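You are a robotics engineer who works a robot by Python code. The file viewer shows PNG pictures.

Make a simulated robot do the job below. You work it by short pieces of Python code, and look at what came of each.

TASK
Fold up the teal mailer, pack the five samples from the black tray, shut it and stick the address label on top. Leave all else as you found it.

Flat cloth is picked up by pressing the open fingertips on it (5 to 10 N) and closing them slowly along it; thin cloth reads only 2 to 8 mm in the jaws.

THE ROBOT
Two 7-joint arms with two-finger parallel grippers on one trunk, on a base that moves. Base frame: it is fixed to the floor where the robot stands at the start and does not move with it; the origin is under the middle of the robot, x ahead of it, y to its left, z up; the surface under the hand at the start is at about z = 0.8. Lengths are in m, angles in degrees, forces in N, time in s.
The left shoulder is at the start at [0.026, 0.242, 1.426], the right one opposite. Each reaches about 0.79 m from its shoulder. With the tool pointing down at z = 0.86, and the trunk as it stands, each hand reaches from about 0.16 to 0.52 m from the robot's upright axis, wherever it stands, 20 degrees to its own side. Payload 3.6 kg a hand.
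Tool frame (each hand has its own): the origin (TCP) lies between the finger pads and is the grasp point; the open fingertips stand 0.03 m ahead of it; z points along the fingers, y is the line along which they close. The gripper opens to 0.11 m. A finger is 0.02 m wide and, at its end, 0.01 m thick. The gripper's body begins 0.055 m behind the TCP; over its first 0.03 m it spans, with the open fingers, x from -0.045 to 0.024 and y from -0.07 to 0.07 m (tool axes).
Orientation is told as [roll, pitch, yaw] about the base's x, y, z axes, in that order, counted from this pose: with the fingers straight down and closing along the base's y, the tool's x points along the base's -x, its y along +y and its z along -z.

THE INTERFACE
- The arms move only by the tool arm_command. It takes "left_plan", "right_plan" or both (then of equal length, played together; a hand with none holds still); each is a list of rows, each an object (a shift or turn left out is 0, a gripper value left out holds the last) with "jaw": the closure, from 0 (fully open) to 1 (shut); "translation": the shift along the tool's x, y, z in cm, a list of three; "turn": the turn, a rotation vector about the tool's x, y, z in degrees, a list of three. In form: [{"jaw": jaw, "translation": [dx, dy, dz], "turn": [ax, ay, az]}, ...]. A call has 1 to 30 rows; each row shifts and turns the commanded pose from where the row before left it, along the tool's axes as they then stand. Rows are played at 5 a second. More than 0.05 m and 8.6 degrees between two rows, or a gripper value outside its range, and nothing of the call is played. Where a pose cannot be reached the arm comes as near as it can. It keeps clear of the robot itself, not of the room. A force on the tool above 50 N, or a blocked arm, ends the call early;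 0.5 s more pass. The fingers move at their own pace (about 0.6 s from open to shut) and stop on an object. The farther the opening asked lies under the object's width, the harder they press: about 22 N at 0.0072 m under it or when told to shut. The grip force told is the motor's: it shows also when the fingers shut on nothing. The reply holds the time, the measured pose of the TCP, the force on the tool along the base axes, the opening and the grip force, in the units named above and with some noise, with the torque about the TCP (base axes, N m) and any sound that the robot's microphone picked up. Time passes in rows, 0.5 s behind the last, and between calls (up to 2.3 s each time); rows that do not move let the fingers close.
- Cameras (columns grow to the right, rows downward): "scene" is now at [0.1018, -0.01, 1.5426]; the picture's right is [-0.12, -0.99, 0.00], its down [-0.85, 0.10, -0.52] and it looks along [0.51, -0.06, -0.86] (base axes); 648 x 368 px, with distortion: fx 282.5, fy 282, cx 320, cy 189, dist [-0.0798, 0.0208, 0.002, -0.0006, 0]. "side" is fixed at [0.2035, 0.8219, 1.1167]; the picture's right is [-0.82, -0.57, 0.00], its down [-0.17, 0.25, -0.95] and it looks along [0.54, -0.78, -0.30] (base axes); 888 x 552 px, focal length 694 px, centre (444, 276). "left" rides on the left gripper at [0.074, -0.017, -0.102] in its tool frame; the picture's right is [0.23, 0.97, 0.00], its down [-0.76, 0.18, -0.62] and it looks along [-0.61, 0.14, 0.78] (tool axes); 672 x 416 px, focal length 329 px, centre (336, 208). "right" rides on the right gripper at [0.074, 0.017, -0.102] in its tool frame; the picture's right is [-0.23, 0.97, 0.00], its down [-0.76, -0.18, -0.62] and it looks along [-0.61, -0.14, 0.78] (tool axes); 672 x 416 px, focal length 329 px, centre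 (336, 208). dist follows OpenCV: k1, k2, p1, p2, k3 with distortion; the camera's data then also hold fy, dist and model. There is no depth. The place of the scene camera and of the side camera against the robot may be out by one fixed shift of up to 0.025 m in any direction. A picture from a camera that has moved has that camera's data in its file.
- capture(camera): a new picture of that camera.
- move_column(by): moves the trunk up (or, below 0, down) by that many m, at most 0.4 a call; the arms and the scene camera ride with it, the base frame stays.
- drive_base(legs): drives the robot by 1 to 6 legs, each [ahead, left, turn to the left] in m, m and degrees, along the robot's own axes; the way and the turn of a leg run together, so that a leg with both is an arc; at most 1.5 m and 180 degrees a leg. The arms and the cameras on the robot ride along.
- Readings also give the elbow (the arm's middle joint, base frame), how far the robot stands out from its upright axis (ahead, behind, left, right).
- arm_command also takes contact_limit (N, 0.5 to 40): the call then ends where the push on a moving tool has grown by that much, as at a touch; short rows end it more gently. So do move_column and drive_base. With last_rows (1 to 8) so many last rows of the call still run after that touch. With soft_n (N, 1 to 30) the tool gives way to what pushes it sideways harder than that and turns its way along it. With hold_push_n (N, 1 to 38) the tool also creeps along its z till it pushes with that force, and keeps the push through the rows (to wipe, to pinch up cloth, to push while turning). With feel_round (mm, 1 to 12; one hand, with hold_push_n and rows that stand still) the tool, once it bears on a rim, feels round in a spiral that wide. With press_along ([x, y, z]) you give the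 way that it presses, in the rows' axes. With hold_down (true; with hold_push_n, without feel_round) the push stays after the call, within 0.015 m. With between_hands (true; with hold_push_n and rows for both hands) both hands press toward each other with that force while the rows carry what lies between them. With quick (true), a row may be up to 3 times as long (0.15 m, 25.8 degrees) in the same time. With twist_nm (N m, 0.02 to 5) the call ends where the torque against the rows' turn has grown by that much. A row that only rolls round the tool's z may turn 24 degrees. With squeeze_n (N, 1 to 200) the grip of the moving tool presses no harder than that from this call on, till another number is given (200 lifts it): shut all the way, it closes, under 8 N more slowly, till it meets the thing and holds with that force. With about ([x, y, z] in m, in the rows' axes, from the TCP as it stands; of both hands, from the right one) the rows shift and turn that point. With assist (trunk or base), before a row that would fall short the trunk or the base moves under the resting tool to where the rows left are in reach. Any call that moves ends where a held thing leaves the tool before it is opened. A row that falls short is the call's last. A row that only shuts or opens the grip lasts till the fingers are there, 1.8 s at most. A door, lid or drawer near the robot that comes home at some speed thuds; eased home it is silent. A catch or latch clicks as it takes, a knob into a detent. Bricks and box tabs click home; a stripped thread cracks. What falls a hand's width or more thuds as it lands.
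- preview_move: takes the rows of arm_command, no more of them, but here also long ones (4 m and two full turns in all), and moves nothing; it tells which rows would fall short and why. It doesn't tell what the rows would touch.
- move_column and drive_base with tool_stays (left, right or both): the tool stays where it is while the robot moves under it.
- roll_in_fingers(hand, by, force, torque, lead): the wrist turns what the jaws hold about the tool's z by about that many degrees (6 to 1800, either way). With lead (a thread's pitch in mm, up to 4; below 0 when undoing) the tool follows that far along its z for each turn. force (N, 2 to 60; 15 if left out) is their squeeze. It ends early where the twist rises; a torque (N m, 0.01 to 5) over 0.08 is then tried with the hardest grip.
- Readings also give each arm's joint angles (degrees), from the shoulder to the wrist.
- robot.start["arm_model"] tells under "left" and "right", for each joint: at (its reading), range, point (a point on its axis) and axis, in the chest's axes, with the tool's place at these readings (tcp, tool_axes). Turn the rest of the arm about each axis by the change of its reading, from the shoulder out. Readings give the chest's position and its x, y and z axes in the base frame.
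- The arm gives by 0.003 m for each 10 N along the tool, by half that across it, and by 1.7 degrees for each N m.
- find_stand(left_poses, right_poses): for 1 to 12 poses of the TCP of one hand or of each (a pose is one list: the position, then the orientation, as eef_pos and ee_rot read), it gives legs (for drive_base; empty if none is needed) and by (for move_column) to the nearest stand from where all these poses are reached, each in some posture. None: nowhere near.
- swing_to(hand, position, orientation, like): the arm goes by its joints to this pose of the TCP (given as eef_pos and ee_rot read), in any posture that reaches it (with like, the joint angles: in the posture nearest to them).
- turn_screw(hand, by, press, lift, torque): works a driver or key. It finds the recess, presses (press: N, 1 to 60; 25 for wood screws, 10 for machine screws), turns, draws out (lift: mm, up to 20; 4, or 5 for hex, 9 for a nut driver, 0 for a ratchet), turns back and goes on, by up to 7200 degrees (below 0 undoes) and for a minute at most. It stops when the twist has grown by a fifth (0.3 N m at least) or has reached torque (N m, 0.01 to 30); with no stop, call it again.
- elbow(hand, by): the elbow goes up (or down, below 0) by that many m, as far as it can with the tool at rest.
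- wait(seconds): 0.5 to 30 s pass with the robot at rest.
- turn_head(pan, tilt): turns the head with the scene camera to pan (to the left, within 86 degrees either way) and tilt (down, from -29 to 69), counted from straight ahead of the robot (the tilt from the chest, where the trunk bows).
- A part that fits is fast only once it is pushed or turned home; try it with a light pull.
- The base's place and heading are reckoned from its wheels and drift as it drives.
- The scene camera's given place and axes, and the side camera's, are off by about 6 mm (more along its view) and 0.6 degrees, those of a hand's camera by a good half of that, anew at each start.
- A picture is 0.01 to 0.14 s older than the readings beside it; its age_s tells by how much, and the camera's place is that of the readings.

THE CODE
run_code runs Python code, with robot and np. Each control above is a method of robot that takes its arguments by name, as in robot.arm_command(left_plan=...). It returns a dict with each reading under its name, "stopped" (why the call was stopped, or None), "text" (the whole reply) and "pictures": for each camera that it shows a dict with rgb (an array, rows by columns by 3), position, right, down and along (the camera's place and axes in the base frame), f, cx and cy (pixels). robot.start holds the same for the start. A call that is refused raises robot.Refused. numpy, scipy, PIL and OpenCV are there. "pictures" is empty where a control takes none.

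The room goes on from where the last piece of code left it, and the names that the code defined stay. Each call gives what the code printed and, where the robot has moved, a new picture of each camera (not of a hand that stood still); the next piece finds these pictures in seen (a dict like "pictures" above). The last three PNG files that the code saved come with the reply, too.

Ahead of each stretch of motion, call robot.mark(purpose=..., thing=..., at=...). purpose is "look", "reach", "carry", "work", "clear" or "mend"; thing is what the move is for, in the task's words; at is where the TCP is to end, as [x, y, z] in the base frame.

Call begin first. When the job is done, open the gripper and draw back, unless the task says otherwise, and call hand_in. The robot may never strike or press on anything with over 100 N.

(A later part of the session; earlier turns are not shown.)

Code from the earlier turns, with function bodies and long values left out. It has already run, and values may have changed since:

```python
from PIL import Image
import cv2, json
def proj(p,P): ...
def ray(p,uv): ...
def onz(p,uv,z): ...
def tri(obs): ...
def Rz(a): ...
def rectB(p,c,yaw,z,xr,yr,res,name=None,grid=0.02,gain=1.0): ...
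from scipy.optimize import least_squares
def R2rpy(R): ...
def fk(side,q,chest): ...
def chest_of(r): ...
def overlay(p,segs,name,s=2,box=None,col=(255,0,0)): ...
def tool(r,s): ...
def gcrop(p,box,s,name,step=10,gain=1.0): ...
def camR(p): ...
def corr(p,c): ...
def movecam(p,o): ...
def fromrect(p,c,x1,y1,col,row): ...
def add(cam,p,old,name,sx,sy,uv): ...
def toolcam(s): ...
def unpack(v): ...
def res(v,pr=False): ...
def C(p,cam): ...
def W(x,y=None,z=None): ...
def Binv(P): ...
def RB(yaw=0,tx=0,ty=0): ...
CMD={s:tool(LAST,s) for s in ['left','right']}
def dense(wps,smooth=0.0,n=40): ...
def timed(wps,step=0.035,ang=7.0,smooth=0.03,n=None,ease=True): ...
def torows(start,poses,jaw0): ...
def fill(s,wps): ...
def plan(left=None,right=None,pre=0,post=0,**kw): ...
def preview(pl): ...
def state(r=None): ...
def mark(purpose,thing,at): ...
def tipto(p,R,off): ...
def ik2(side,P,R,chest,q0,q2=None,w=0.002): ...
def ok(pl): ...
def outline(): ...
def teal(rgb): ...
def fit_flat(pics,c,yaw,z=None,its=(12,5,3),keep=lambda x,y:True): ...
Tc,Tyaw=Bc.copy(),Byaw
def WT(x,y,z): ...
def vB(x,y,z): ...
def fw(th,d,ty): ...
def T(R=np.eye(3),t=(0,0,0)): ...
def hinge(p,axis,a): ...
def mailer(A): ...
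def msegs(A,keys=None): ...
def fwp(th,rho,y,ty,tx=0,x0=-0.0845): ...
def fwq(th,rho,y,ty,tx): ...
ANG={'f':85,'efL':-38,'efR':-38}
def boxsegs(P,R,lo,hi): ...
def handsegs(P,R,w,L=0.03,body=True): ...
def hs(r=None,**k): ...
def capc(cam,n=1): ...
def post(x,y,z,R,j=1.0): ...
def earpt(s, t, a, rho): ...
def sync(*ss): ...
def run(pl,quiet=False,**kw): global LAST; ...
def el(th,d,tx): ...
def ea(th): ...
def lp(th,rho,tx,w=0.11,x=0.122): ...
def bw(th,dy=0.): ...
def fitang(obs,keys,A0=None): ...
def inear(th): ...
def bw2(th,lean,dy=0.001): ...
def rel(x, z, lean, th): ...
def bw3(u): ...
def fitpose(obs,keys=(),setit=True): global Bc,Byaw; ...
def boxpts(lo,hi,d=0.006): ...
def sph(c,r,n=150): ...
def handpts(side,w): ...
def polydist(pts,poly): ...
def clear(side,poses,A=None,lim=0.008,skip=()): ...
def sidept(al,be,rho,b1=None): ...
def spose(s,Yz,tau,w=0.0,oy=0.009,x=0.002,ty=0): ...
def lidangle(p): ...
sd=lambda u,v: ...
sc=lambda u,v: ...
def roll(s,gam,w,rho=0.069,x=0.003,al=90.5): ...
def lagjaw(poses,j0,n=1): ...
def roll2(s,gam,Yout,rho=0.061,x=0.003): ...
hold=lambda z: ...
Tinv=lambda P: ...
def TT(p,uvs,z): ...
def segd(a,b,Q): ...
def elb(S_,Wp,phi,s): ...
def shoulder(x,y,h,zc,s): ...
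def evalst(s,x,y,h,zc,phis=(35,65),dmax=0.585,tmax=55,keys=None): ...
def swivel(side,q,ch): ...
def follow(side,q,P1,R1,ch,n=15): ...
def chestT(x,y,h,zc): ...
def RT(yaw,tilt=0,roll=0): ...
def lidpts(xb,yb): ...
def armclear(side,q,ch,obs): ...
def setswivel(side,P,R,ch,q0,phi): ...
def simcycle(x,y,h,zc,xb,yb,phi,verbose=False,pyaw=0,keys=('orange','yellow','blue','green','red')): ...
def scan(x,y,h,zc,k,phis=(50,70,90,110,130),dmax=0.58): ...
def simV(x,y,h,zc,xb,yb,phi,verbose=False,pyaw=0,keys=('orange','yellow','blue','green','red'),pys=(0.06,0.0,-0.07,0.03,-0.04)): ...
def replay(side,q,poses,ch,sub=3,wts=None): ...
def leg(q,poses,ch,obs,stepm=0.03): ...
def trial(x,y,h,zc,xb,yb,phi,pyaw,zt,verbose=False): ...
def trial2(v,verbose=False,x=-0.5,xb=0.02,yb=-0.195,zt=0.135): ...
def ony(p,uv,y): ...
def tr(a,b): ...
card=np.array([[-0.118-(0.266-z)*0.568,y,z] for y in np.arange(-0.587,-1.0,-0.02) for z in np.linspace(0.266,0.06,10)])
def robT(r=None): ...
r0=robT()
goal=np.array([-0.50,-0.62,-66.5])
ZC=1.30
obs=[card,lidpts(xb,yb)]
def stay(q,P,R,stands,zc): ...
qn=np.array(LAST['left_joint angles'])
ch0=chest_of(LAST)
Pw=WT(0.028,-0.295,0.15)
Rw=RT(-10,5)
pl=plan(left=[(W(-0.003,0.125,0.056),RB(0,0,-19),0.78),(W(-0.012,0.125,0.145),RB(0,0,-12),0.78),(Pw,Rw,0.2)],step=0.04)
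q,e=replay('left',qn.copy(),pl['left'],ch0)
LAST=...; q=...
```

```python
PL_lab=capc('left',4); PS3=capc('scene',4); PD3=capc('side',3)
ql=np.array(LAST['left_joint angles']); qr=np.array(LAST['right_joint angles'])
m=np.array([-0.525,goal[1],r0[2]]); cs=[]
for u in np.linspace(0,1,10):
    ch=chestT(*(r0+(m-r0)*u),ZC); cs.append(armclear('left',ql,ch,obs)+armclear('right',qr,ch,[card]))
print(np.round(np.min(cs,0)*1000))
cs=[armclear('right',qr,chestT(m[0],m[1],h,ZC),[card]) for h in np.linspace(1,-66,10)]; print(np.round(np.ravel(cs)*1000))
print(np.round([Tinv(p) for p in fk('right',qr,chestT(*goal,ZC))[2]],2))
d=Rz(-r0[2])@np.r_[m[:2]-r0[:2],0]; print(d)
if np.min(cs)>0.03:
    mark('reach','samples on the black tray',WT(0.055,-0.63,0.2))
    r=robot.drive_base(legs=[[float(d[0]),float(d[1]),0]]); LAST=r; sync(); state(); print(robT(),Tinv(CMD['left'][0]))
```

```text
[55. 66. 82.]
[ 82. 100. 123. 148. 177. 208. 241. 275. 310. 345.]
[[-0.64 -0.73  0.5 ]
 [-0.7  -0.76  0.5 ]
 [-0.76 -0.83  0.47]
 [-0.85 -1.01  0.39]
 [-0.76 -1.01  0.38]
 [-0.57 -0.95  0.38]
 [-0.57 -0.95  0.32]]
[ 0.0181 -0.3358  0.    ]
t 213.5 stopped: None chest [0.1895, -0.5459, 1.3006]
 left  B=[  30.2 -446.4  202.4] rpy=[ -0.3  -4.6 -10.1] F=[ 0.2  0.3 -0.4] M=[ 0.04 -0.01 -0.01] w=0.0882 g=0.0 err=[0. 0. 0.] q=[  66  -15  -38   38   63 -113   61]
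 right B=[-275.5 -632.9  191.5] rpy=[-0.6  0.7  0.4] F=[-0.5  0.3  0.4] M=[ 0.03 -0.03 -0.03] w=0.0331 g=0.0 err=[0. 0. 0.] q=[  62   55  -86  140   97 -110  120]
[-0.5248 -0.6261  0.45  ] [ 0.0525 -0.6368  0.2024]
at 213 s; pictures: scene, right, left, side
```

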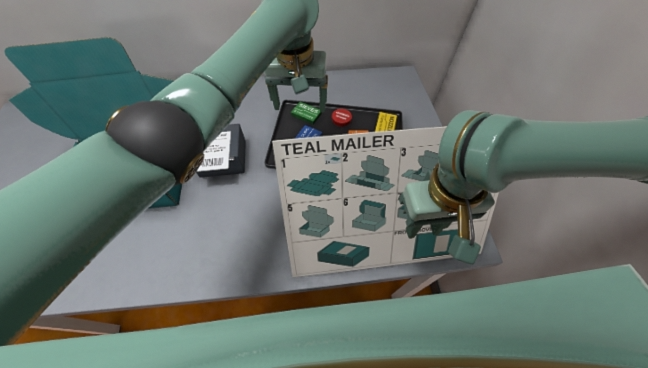

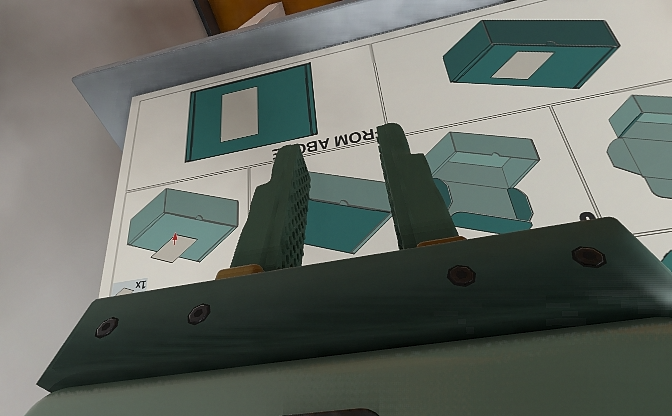

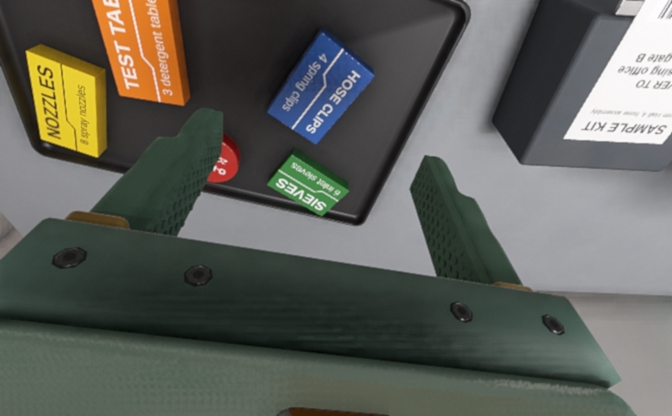

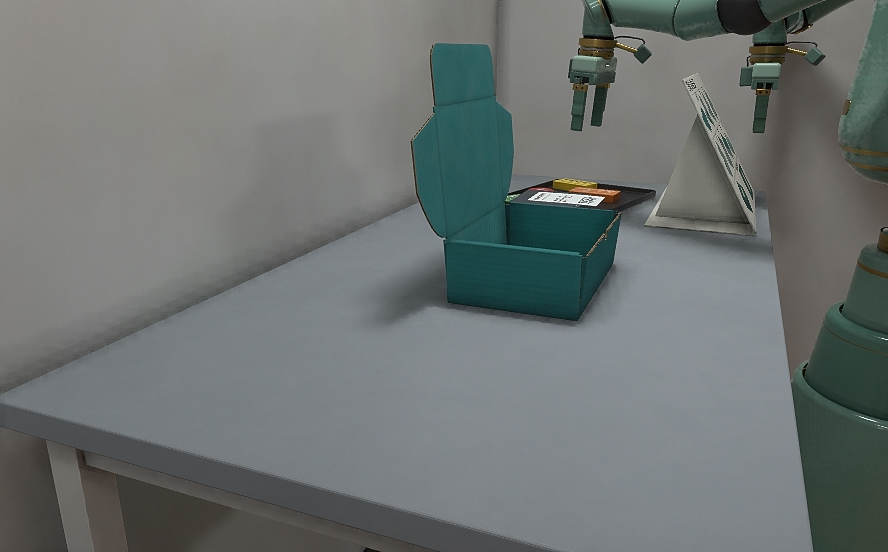

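```python
PRc=capc('right',5); PL_s=capc('left',5); PS4=capc('scene',6)
def cardrect(p,name,res=0.0003,yr=(-0.58,-1.0),ur=(-0.01,0.31)):
    us=np.arange(ur[1],ur[0],-res); ys=np.arange(yr[0],yr[1],-res); Y,U_=np.meshgrid(ys,us)
    d=np.array([0.151,0,0.266]); d/=np.linalg.norm(d)
    Q=np.array([-0.269,0,0])+U_.ravel()[:,None]*d+np.c_[np.zeros(Y.size),Y.ravel(),np.zeros(Y.size)]
    uv=proj(p,Q@Rz(Tyaw).T+Tc).astype(np.float32)
    im=cv2.remap(p['rgb'],uv[:,0].reshape(Y.shape),uv[:,1].reshape(Y.shape),cv2.INTER_CUBIC); Image.fromarray(im).save(name)
cardrect(PRc,'a.png'); cardrect(PS4,'b.png')
gcrop(PL_s,(0,0,480,240),3,'c.png',step=20)
```

```text
at 213 s; pictures: a.png, b.png, c.png
```

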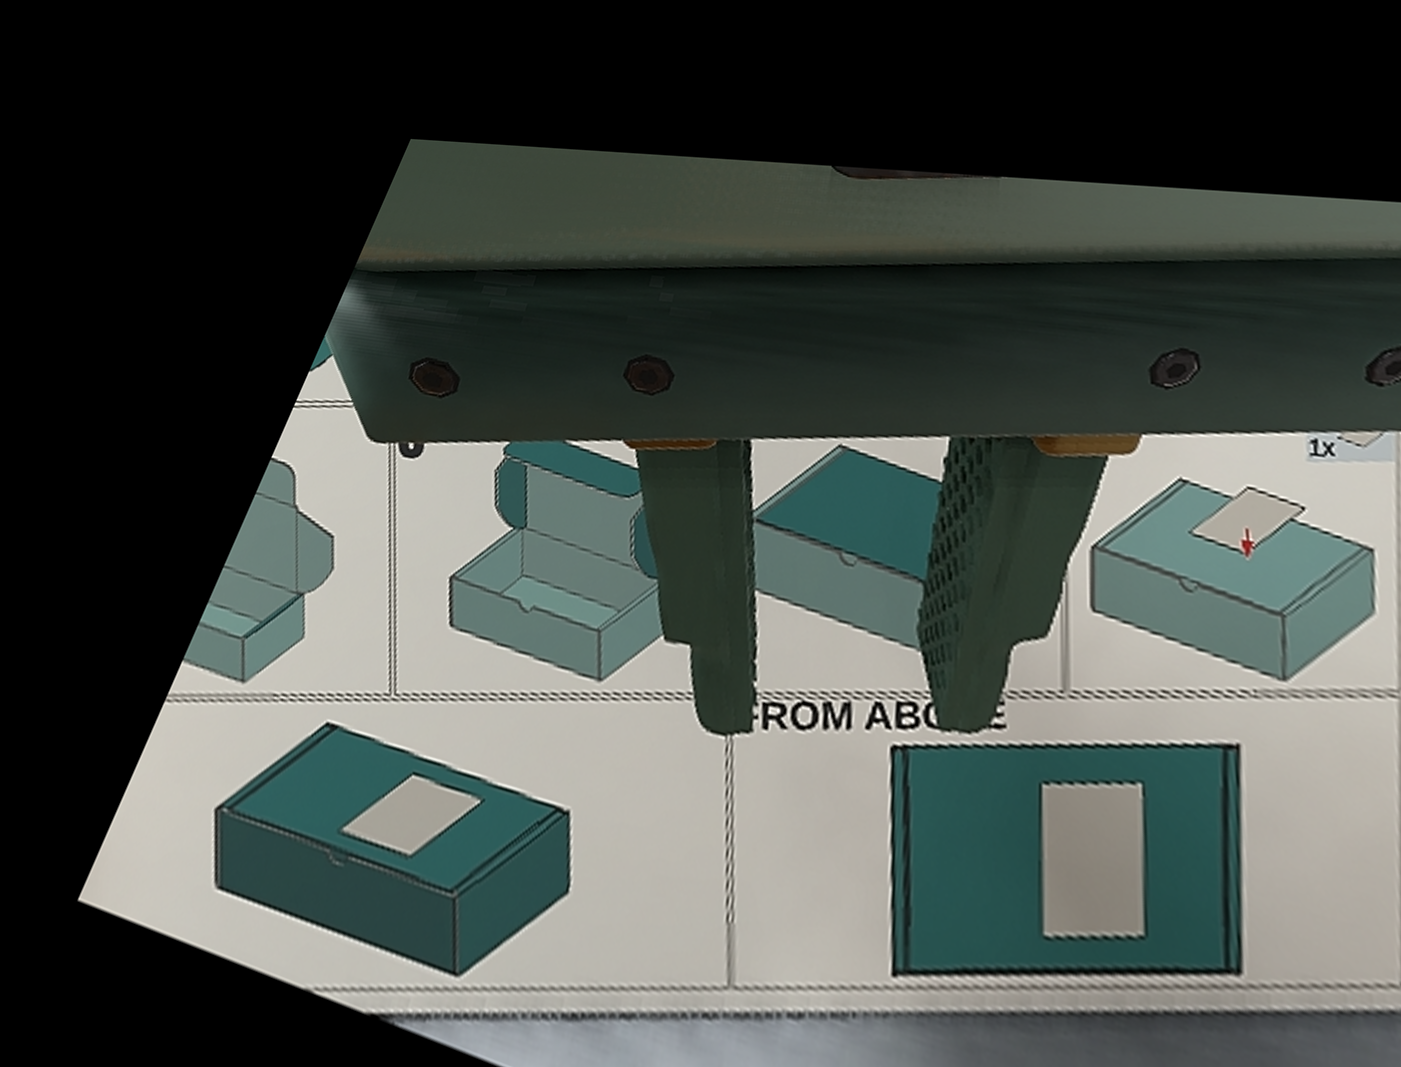

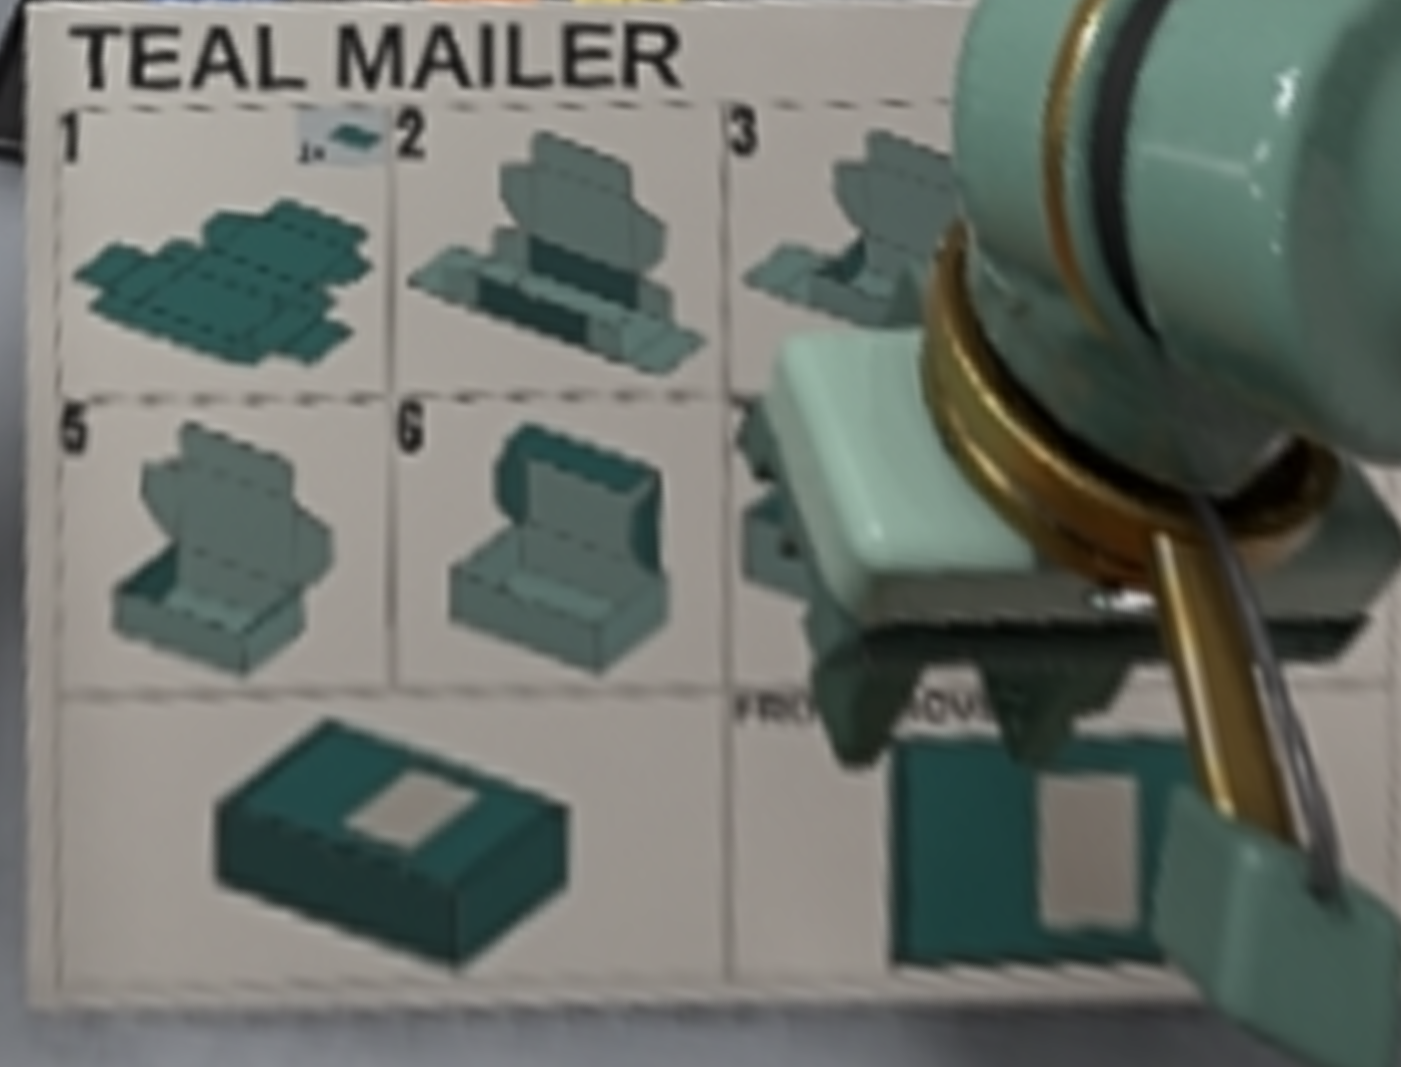

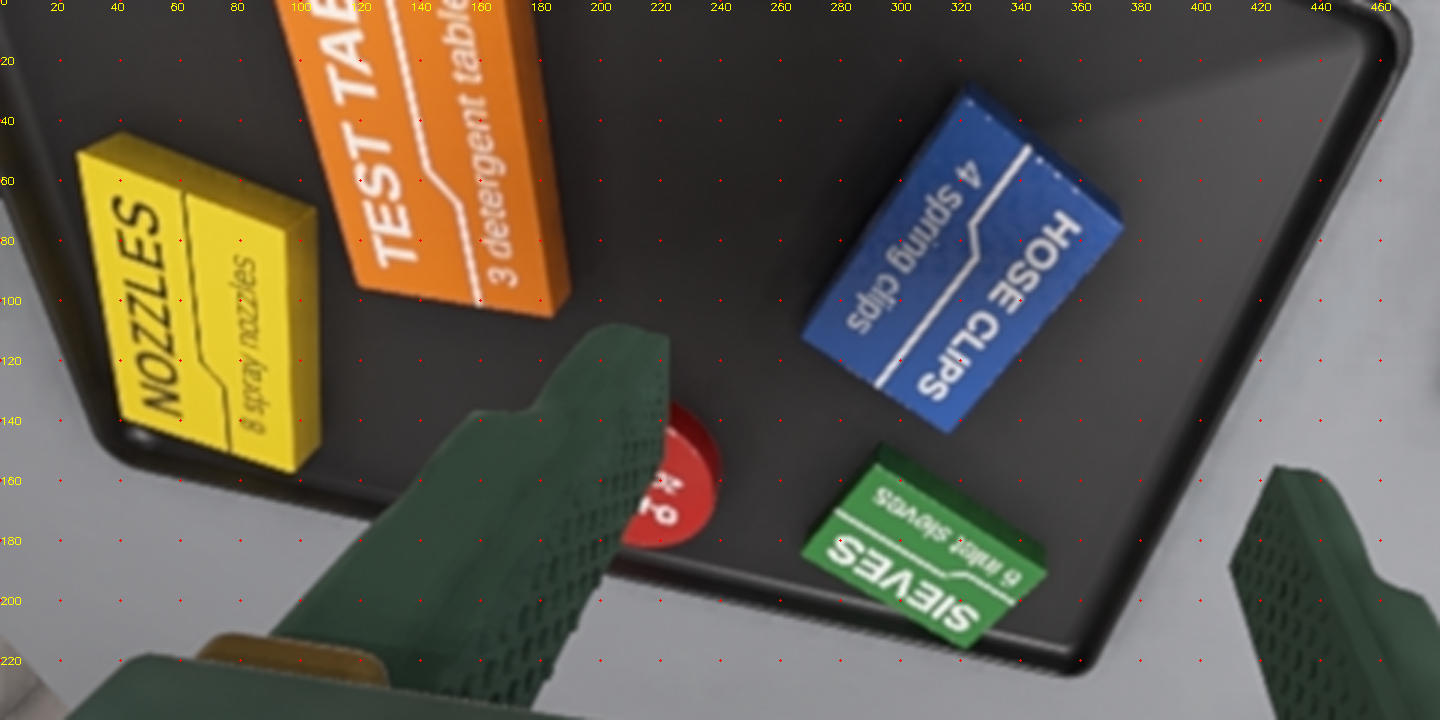

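```python
gcrop(PS4,(270,92,410,150),10,'a.png',step=5,gain=1.1)
def boxc(v):
    cx,cy,a,L,Wd,H,z0=v; out=[]
    for z in (H,z0):
        for sx,sy in ((-1,-1),(-1,1),(1,1),(1,-1)):
            out.append(WT(*(np.array([cx,cy,z])+Rz(a)@np.array([sx*L/2,sy*Wd/2,0]))))
    return np.array(out)   # 0 near right,1 near left,2 far left,3 far right; +4 bottom
HC={'yellow':{0:(26,50),1:(95,76),2:(98,157),3:(41,139.5),4:(41,43.5),5:(106,69),6:(106.5,148)},
    'orange':{3:(119.5,95.5),2:(184,105.5),6:(190,96)},
    'blue':{0:(321,30.5),1:(374.3,75.3),2:(316,144),3:(266.7,112)},
    'green':{0:(292.7,153.7),1:(349,190.5),2:(322,216),3:(266.3,184),4:(294.5,147.5)}}
for k,o in HC.items():
    print(k,{i:np.round(Tinv(onz(PL_s,np.array(uv)-0.33,0.797+(0.028 if i<4 else 0.003)))[:2]*1000,1).tolist() for i,uv in o.items()})
```

```text
yellow {0: [69.6, -876.5], 1: [87.3, -831.2], 2: [168.8, -864.3], 3: [151.8, -910.2], 4: [72.6, -883.2], 5: [91.1, -836.9], 6: [174.8, -871.5]}
orange {3: [103.1, -817.6], 2: [109.0, -764.5], 6: [111.9, -768.5]}
blue {0: [43.1, -646.5], 1: [73.6, -602.8], 2: [140.7, -649.3], 3: [110.8, -692.9]}
green {0: [153.0, -671.8], 1: [195.6, -613.9], 2: [235.2, -641.7], 3: [192.4, -700.9], 4: [162.0, -673.1]}
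at 213 s; pictures: a.png
```

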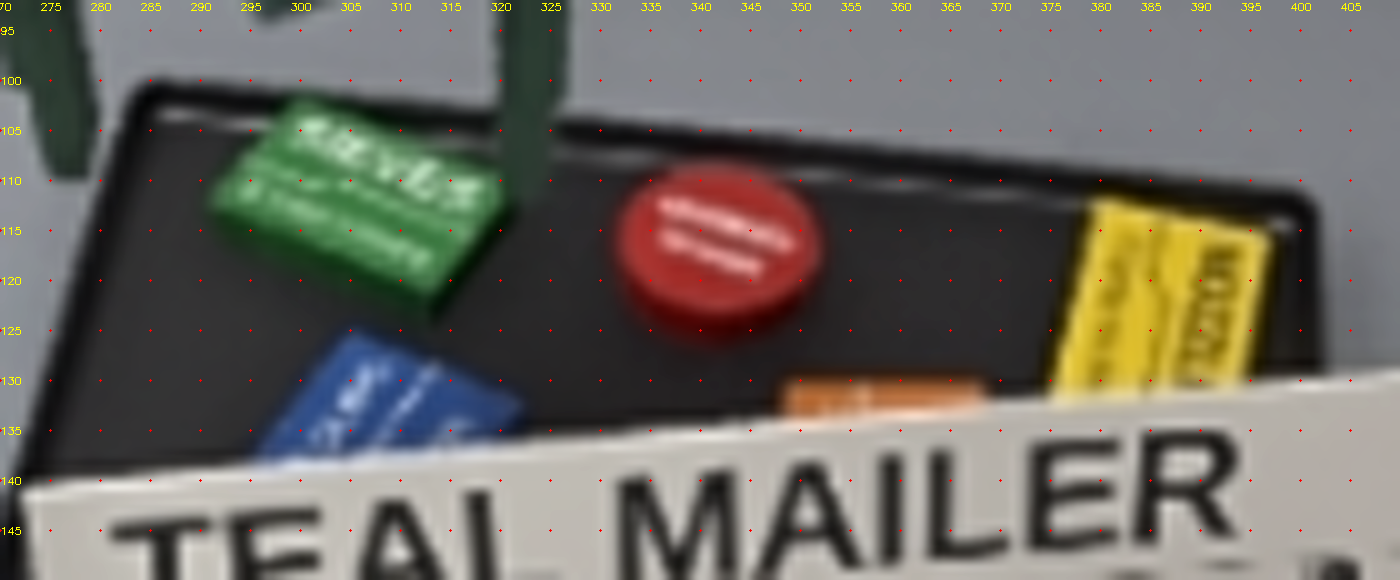

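```python
SC={'green':{0:(312.3,119.5),1:(290,111.5),2:(299,100.5),3:(321,110.5)},'blue':{2:(304,124.2),3:(322,131.7)},'orange':{2:(348,129.5),3:(368,129.3)},'yellow':{2:(378.7,111.3),3:(396.7,114.7)}}
for k in SC:
    for i in SC[k]:
        X,e=tri([(PL_s,np.array(HC[k][i])-0.33),(PS4,SC[k][i])]); print(k,i,np.round(Tinv(X)*1000,1),np.round(np.ravel(e),1))
for n,a,b in [('tray far left rim',(360,222),(284,100.5)),('tray far right rim',(38,150),(401,111.5))]:
    X,e=tri([(PL_s,a),(PS4,b)]); print(n,np.round(Tinv(X)*1000,1),np.round(np.ravel(e),1))
print('red',np.round(TT(PS4,[(331.3,115.5),(351.8,116),(341.5,107.5),(341.5,123)],0.024)*1000,1))
```

```text
green 0 [ 141.7 -669.9   45.1] [-0.6  0.2 -0.2  0.1]
green 1 [ 192.6 -612.5   32.2] [1.6 0.5 0.6 0.1]
green 2 [ 194.2 -639.8   69.8] [ 0.8 -0.1  0.3 -0.1]
green 3 [ 190.6 -700.1   29.7] [ 0.4 -0.3  0.1 -0.1]
blue 2 [ 134.8 -647.7   37.2] [ 1.2 -0.1  0.4 -0.1]
blue 3 [ 112.2 -693.7   25.5] [-0.2  0.1 -0.1  0. ]
orange 2 [ 109.2 -764.8   28.7] [-0.7  0.5 -0.2  0.2]
orange 3 [ 104.8 -819.8   27. ] [-1.3  1.3 -0.3  0.5]
yellow 2 [ 169.5 -864.8   28.6] [-0.5  1.  -0.1  0.4]
yellow 3 [ 156.1 -916.2   23.4] [-0.6  1.1 -0.1  0.4]
tray far left rim [ 238.2 -596.7   33.7] [1.  1.  0.4 0.3]
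tray far right rim [ 176.7 -936.9   13.6] [-0.8  1.5 -0.2  0.6]
red [[ 172.6 -727.5   24. ]
 [ 164.5 -785.8   24. ]
 [ 202.  -761.6   24. ]
 [ 140.4 -752.3   24. ]]
at 213 s; pictures: none, as the robot has not moved
```

```python
ql=np.array(LAST['left_joint angles']); r1=robT(); Pw,Rw=CMD['left']
q2,c2,em2,mg2=stay(ql,Pw,Rw,[r1,goal],ZC); print(np.round(q2),np.round(swivel('left',q2,chestT(*goal,ZC)),2),np.round(c2*1000),em2,mg2)
dh=goal[2]-r1[2]; th=np.radians(dh); d=Rz(-r1[2]-dh/2)@np.r_[goal[:2]-r1[:2],0]*(th/2)/np.sin(th/2); print(d,dh)
if min(c2)>0.02 and em2<0.003:
    mark('reach','samples on the black tray',Pw)
    r=robot.drive_base(legs=[[float(d[0]),float(d[1]),float(dh)]],tool_stays='left'); LAST=r; sync(); state(); print(robT(),Tinv(CMD['left'][0]),r['stands out'])
    ql=np.array(LAST['left_joint angles']); print(swivel('left',ql,chest_of(LAST)))
```

```text
[ -20.   36.   41.  126.  112. -154.  115.] [45.63  0.32] [ 25. 150.] 0.0001957648154527022 2.08564362850953
[0.0185 0.0197 0.    ] -66.95
t 222.9 stopped: None chest [0.2026, -0.5558, 1.3009]
 left  B=[  29.3 -411.2  204. ] rpy=[-0.5 -4.6 -6.9] F=[-0.4 -0.3 -1. ] M=[-0.   -0.02  0.  ] w=0.0882 g=0.0 err=[0. 0. 0.] q=[ -20   36   41  126  111 -153  114]
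 right B=[-577.6 -761.3  190.7] rpy=[ -0.6   0.6 -63.1] F=[-0.2  0.  -0.3] M=[-0.03 -0.    0.  ] w=0.0331 g=0.1 err=[0. 0. 0.] q=[  62   55  -86  140   97 -110  120]
[ -0.5026  -0.6214 -63.05  ] [ 0.0516 -0.6015  0.204 ] [0.33, 0.316, 0.547, 0.545]
(np.float64(45.76618535970085), np.float64(0.32455241266459733))
at 223 s; pictures: scene, right, left, side
```

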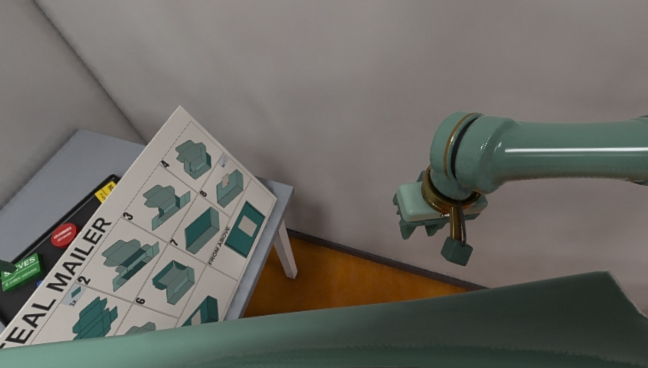

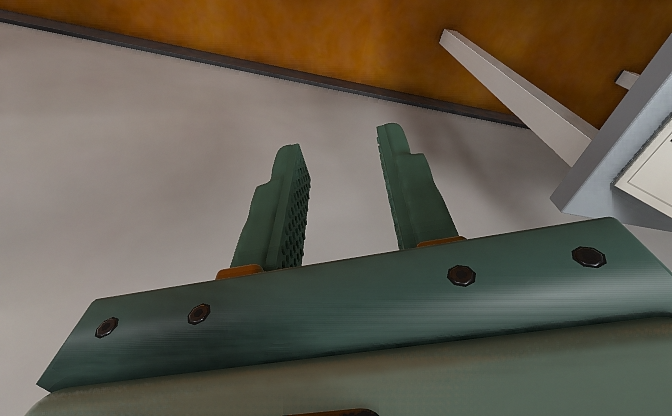

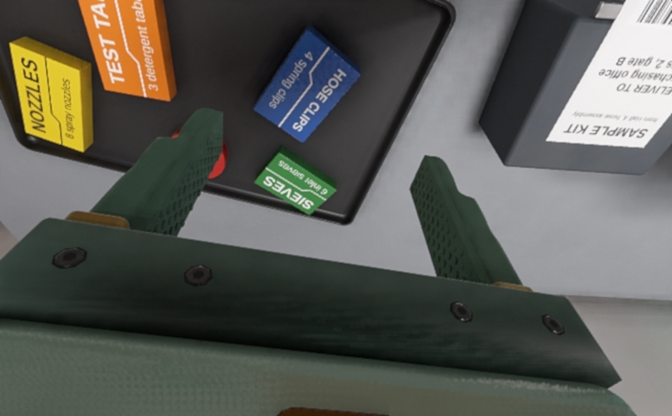

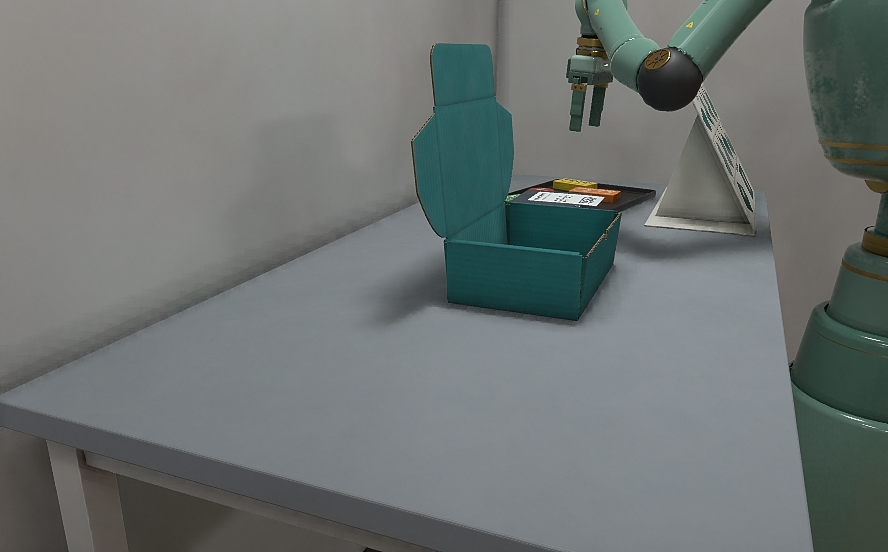

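```python
PL2=capc('left',5); PS5=capc('scene',4)
def matchpts(pa,pb,uvs,win=7):
    ga=cv2.cvtColor(pa['rgb'],cv2.COLOR_RGB2GRAY); gb=cv2.cvtColor(pb['rgb'],cv2.COLOR_RGB2GRAY)
    a=np.array(uvs,np.float32).reshape(-1,1,2); b,st,er=cv2.calcOpticalFlowPyrLK(ga,gb,a,a+np.float32([-15,-3]),winSize=(2*win+1,2*win+1),maxLevel=2,flags=cv2.OPTFLOW_USE_INITIAL_FLOW)
    return b.reshape(-1,2),er.ravel()
feat=[(np.array(uv)-0.33,0.025) for k in HC for i,uv in HC[k].items() if i<4]
feat+=[((563,139),0.078),((493,122),0.0),((520,163),0.076),((358,221),0.015),((466,14),0.015)]
b,er=matchpts(PL_s,PL2,[f[0] for f in feat])
A_=np.array([Tinv(onz(PL_s,f[0],0.797+f[1])) for f in feat]); B_=np.array([onz(PL2,uv,0.797+f[1]) for uv,f in zip(b,feat)])
s_=least_squares(lambda v:((A_@Rz(v[2]).T)[:,:2]+v[:2]-B_[:,:2]).ravel(),[Tc[0],Tc[1],Tyaw],loss='soft_l1',f_scale=0.001)
print(s_.x,Tc,Tyaw,np.round(s_.fun*1000,1),np.round(er))
gcrop(PL2,(0,0,672,240),2,'c.png',step=20)
```

```text
[ 0.5268  0.185  13.6054] [0.5547 0.169  0.797 ] 11.45 [ 0.1  0.4  0.3  0.3 -0.1  0.4  0.   0.4 -0.   0.4  0.1  0.1 -0.5 -0.  -0.2  0.9 -0.1  0.1  0.2 -0.  -0.  -0.1 -0.1 -0.3 -0.3 -0.3 -0.3  0.   0.3 -0.7 -0.1
 -0.6  0.2 -1.1 -0.5 -0.4  4.6  0.2] [ 2.  3.  2.  3.  2.  3.  7. 19.  3.  3.  2.  1.  3.  1.  2.  2.  3.  2. 25.]
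at 223 s; pictures: c.png
```

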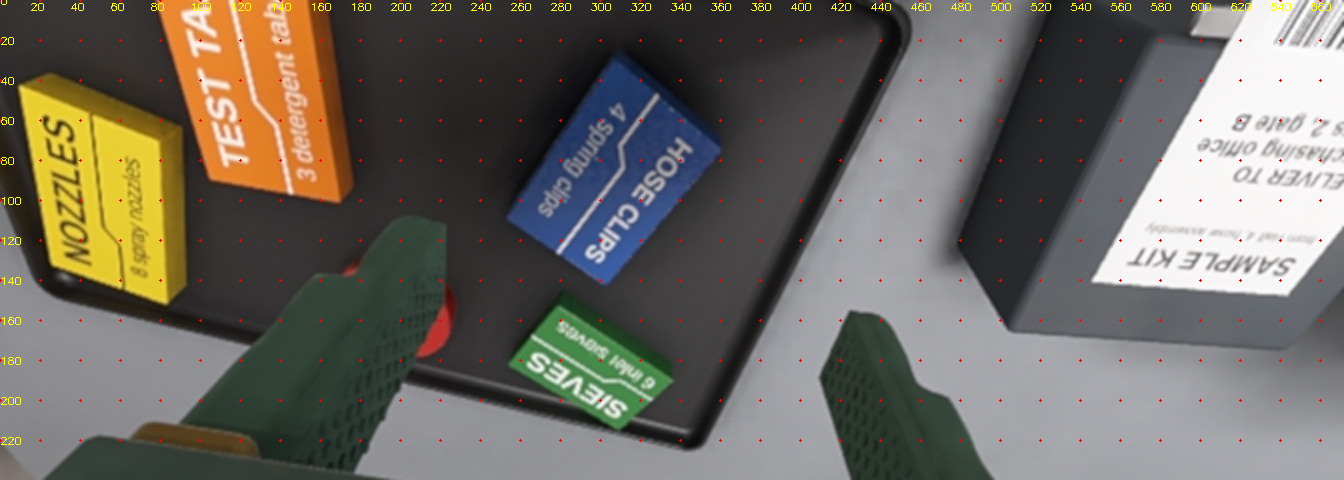

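```python
Tc_a,Tyaw_a=Tc.copy(),Tyaw
# box and dispenser as seen together from the second stand
gcrop(PL_lab,(0,0,672,260),2,'a.png',step=20,gain=1.2)
overlay(PL_lab,msegs(ANG,['floor','b','iL','iR','lid']),'b.png',s=2,box=(0,0,672,260))
lab_a=[Tinv(onz(PL_lab,uv,0.797+0.078)) for uv in [(117,143)]]
Tc=np.array([s_.x[0],s_.x[1],0.797]); Tyaw=s_.x[2]
print(lab_a,[Tinv(onz(PL2,uv,0.797+0.078)) for uv in [(545.3,140.3),(643.5,147.5)]],robT())
```

```text
[array([ 0.0917, -0.4583,  0.078 ])] [array([ 0.0932, -0.4613,  0.078 ]), array([ 0.0933, -0.3847,  0.078 ])] [ -0.5022  -0.6242 -65.2054]
at 223 s; pictures: a.png, b.png
```

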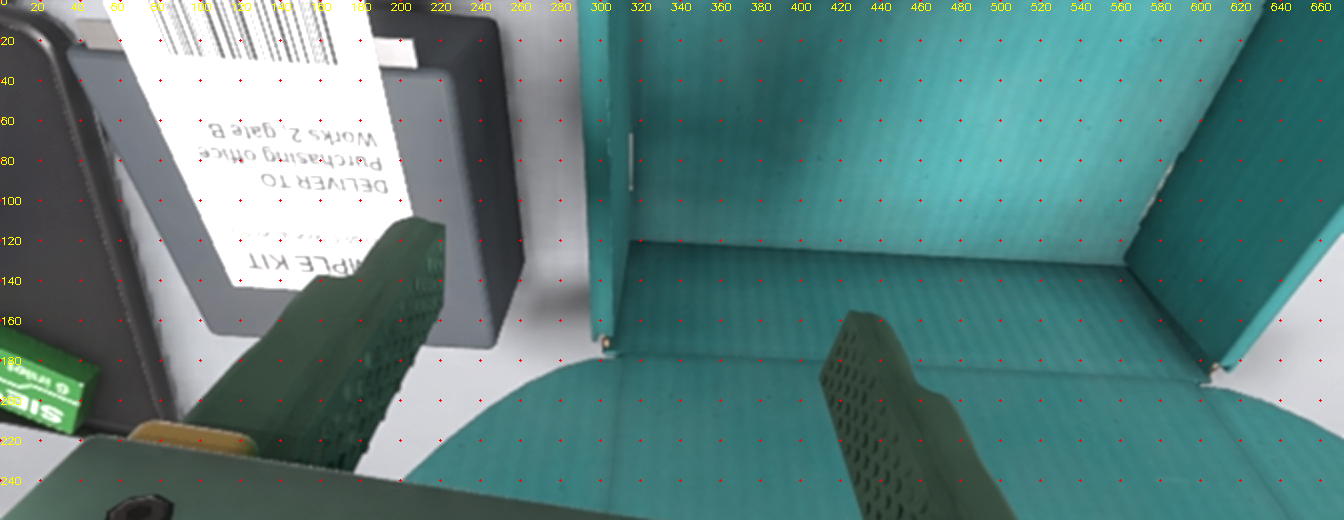

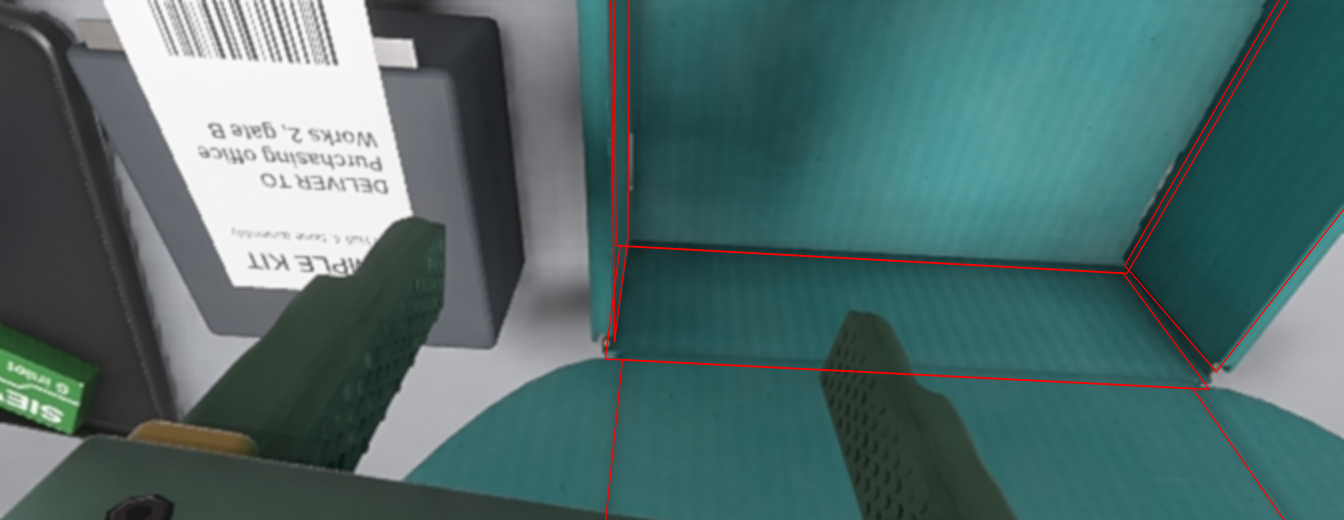

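```python
Bc=WT(0.022,-0.193,0); Byaw=Tyaw+0.2
rectB(PL_s,Tc_a,Tyaw_a,0.797+0.004,(0.0,0.30),(-0.99,-0.5),0.00035,'a.png',grid=0.02,gain=2.2)
rectB(PL_s,Tc_a,Tyaw_a,0.797+0.024,(0.0,0.30),(-0.99,-0.5),0.00035,'b.png',grid=0.02,gain=1.5)
gcrop(PD3,(490,160,680,220),7,'c.png',step=10,gain=1.5)
```

```text
at 223 s; pictures: a.png, b.png, c.png
```

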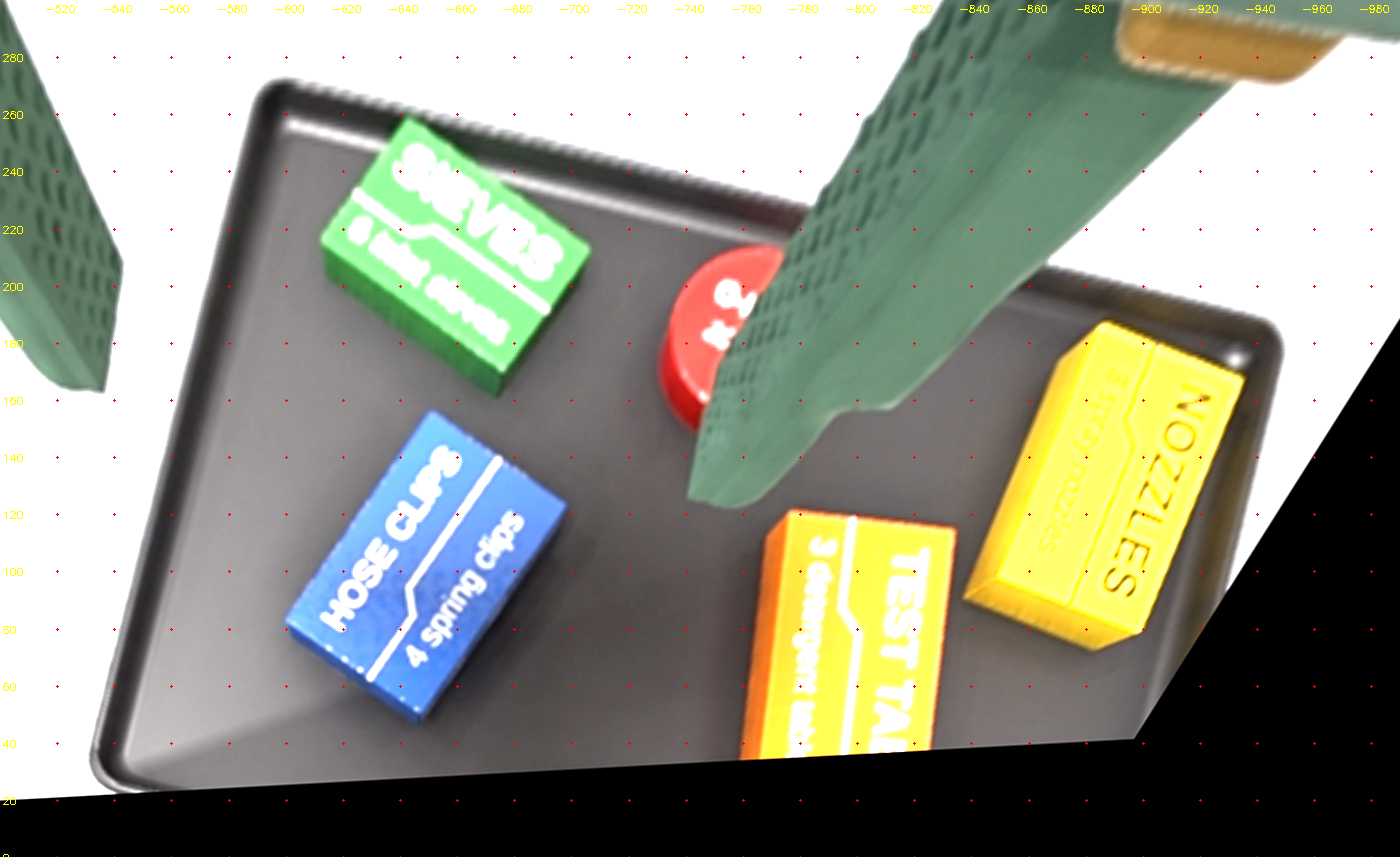

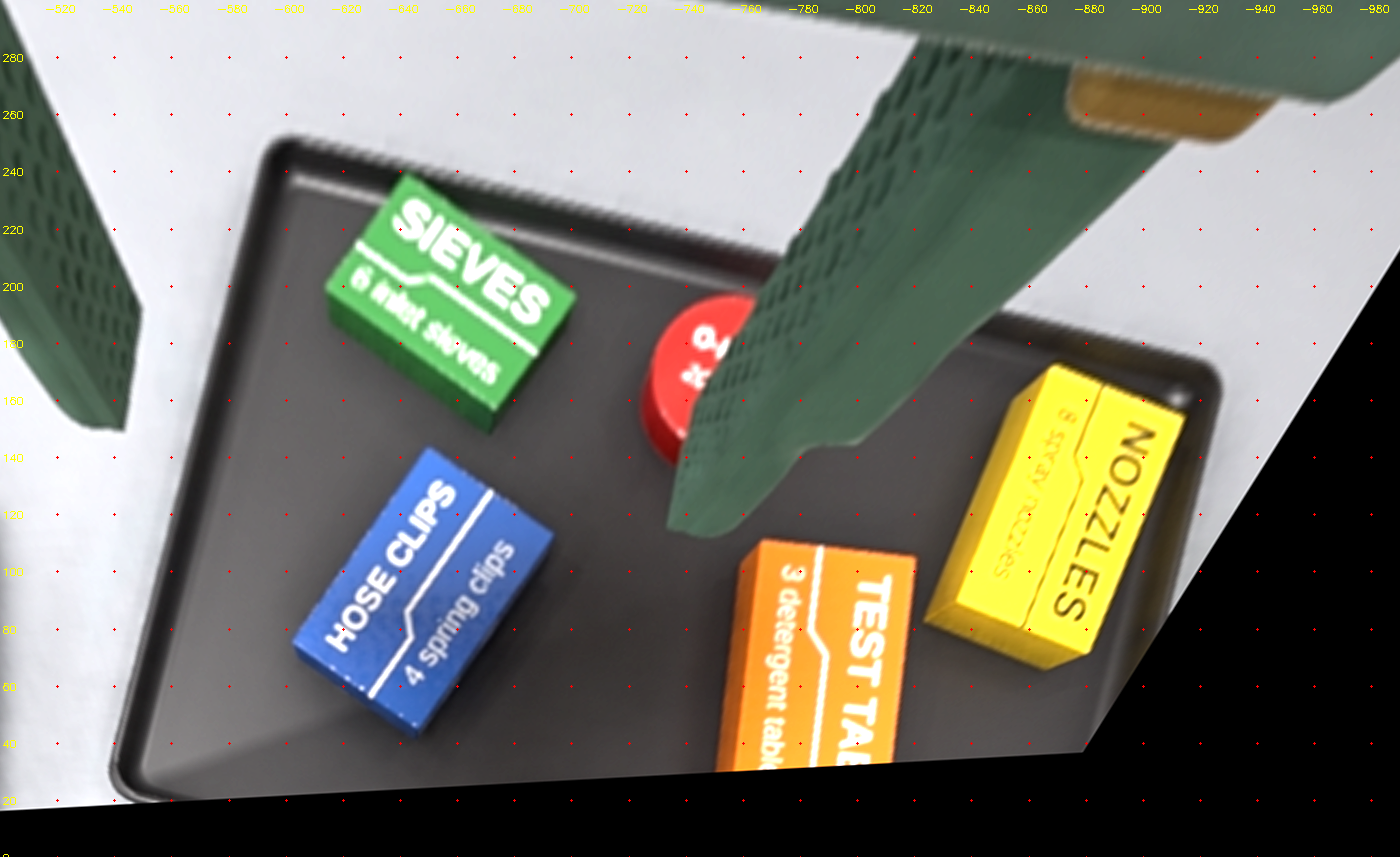

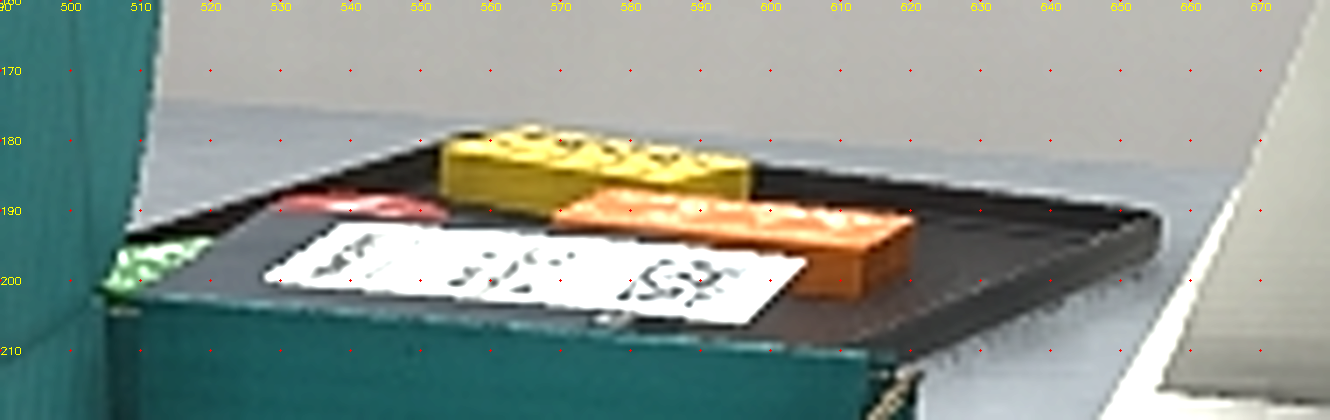

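```python
def sideT(p,uv,y):
    d=Rz(Tyaw_a).T@ray(p,uv); o=Rz(Tyaw_a).T@(p['position']-Tc_a); return o+d*(y-o[1])/d[1]
for n,uv,y in [('or top nl',(612.5,194.5),-0.751),('or bot nl',(612.5,202),-0.751),('or top fl',(568.5,190.3),-0.766),('ye top fl',(552.7,181),-0.867),('ye bot fl',(552.7,188.3),-0.867),('rim',(654.5,190),-0.875),('rim bot',(654.5,196),-0.875),('label nl',(596.3,205.5),-0.384),('label fl',(527.5,199.3),-0.384),('label nr',(604.7,196.3),-0.461),('label fr',(538.5,191.3),-0.461)]:
    print(n,np.round(sideT(PD3,uv,y)*1000,1))
ch=chest_of(LAST); ql=np.array(LAST['left_joint angles']); xb,yb=Tinv(Bc)[:2]; obs=[card,lidpts(xb,yb)]
SM={'blue':(0.0935,-0.648,-34.6),'orange':(0.0575,-0.787,-7.5),'yellow':(0.121,-0.873,-22),'green':(0.197,-0.657,-36),'red':(0.171,-0.756,-13)}
P_,R_=CMD['left']; v1=(WT(0.09,-0.62,0.145),RT(-15)); v2=(WT(xb-0.005,yb-0.2,0.145),RT(-5))
for phi in (60,66,72,78):
    q=setswivel('left',P_,R_,ch,ql,phi); dz=fk('left',q,ch)[2][3][2]-fk('left',ql,ch)[2][3][2]
    q1=leg(q,[v1],ch,obs)[0]; print(phi,round(dz,3),np.round(q1).astype(int),int(swivel('left',q1,ch)[0]))
    for k,ts in [('orange',(0,)),('yellow',(0,-8)),('green',(0,)),('red',(0,)),('blue',(0,))]:
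        for t in ts:
            sx,sy,a=SM[k]; o=leg(q1,[(WT(sx,sy,0.10),RT(a,t)),(WT(sx,sy,0.04),RT(a,t))],ch,obs); print('     ',k,t,np.round(o[1]*1000),round(o[2],3),int(o[3]),np.round(swivel('left',o[0],ch),2))
    for bx,py in ((0.02,0.065),(-0.035,0.065),(0.02,0.0),(0.02,-0.065)):
        o=leg(q1,[v2,(W(min(bx,0),py,0.145),RT(0)),(W(bx,py,0.04),RT(0))],ch,obs); print('      box',bx,py,np.round(o[1]*1000),round(o[2],3),int(o[3]),int(o[4]),np.round(o[0]).astype(int))
```

```text
or top nl [   9.  -751.    23.2]
or bot nl [   7.8 -751.     7.2]
or top fl [ 106.2 -766.    22.2]
ye top fl [ 166.6 -867.    21.5]
ye bot fl [ 165.7 -867.     4.3]
rim [ -63.5 -875.    15.9]
rim bot [ -64.7 -875.     2.4]
label nl [ -22.8 -384.    76. ]
label fl [  91.5 -384.    77. ]
label nr [ -22.5 -461.    76.5]
label fr [  93.4 -461.    76.4]
60 0.048 [ -21   41   35  110   95 -130   86] 53
      orange 0 [-15. 131.] 0.0 34 [39.28  0.48]
      yellow 0 [ -5. 129.] 0.0 34 [34.74  0.56]
      yellow -8 [  6. 127.] 0.0 33 [33.79  0.59]
      green 0 [ 25. 118.] 0.0 34 [42.59  0.54]
      red 0 [ -1. 125.] 0.0 35 [39.35  0.55]
      blue 0 [ 53. 131.] 0.0 35 [43.11  0.46]
      box 0.02 0.065 [84. 30.] 0.0 18 11 [-39  35  92  32  70 -89 -16]
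      box -0.035 0.065 [84. 54.] 0.0 17 8 [-40  22  94  51  72 -96 -11]
      box 0.02 0.0 [84. 26.] 0.0 20 6 [ -35   23   87   61   71 -100    4]
      box 0.02 -0.065 [84. 29.] 0.0 21 6 [ -32   17   82   77   72 -106   17]
66 0.07 [ -26   47   33  110   95 -121   85] 61
      orange 0 [  1. 124.] 0.0 35 [47.76  0.48]
      yellow 0 [  4. 122.] 0.0 37 [40.37  0.56]
      yellow -8 [ 22. 121.] 0.0 34 [39.16  0.59]
      green 0 [ 40. 109.] 0.0 40 [50.71  0.54]
      red 0 [ 13. 119.] 0.0 39 [46.82  0.55]
      blue 0 [ 70. 121.] 0.0 37 [53.33  0.46]
      box 0.02 0.065 [84. 30.] 0.0 13 11 [-42  35  87  32  76 -87 -15]
      box -0.035 0.065 [84. 54.] 0.0 12 8 [-44  22  88  51  77 -93 -10]
      box 0.02 0.0 [84. 26.] 0.0 14 6 [-39  23  82  61  76 -96   5]
      box 0.02 -0.065 [84. 29.] 0.0 14 5 [ -38   18   76   77   76 -101   19]
72 0.093 [ -32   53   32  110   95 -112   84] 70
      orange 0 [ 18. 124.] 0.0 35 [56.11  0.48]
      yellow 0 [ 12. 122.] 0.0 37 [45.96  0.56]
      yellow -8 [ 28. 122.] 0.0 34 [44.41  0.59]
      green 0 [ 56. 107.] 0.0 39 [59.69  0.54]
      red 0 [ 27. 119.] 0.0 39 [54.51  0.55]
      blue 0 [ 87. 115.] 0.0 37 [64.21  0.46]
      box 0.02 0.065 [84. 30.] 0.0 8 11 [-44  35  81  32  81 -85 -15]
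      box -0.035 0.065 [84. 54.] 0.0 7 8 [-47  22  83  51  82 -89  -9]
      box 0.02 0.0 [84. 26.] 0.0 8 6 [-44  24  76  61  81 -92   6]
      box 0.02 -0.065 [84. 29.] 0.0 8 6 [-43  19  71  77  80 -96  20]
78 0.118 [ -38   59   32  110   96 -102   83] 79
      orange 0 [ 36. 131.] 0.0 33 [64.08  0.48]
      yellow 0 [ 20. 131.] 0.0 34 [51.45  0.56]
      yellow -8 [ 33. 131.] 0.0 34 [49.51  0.59]
      green 0 [ 73. 111.] 0.0 32 [69.79  0.54]
      red 0 [ 41. 127.] 0.0 34 [62.29  0.55]
      blue 0 [106. 106.] 0.0 33 [76.64  0.46]
      box 0.02 0.065 [84. 30.] 0.0 3 11 [-46  36  76  32  86 -82 -14]
      box -0.035 0.065 [84. 54.] 0.0 2 8 [-50  22  77  51  87 -85  -8]
      box 0.02 0.0 [84. 26.] 0.0 3 6 [-48  25  71  61  85 -88   7]
      box 0.02 -0.065 [84. 29.] 0.0 3 6 [-48  21  66  77  83 -90  21]
at 223 s; pictures: none, as the robot has not moved
```

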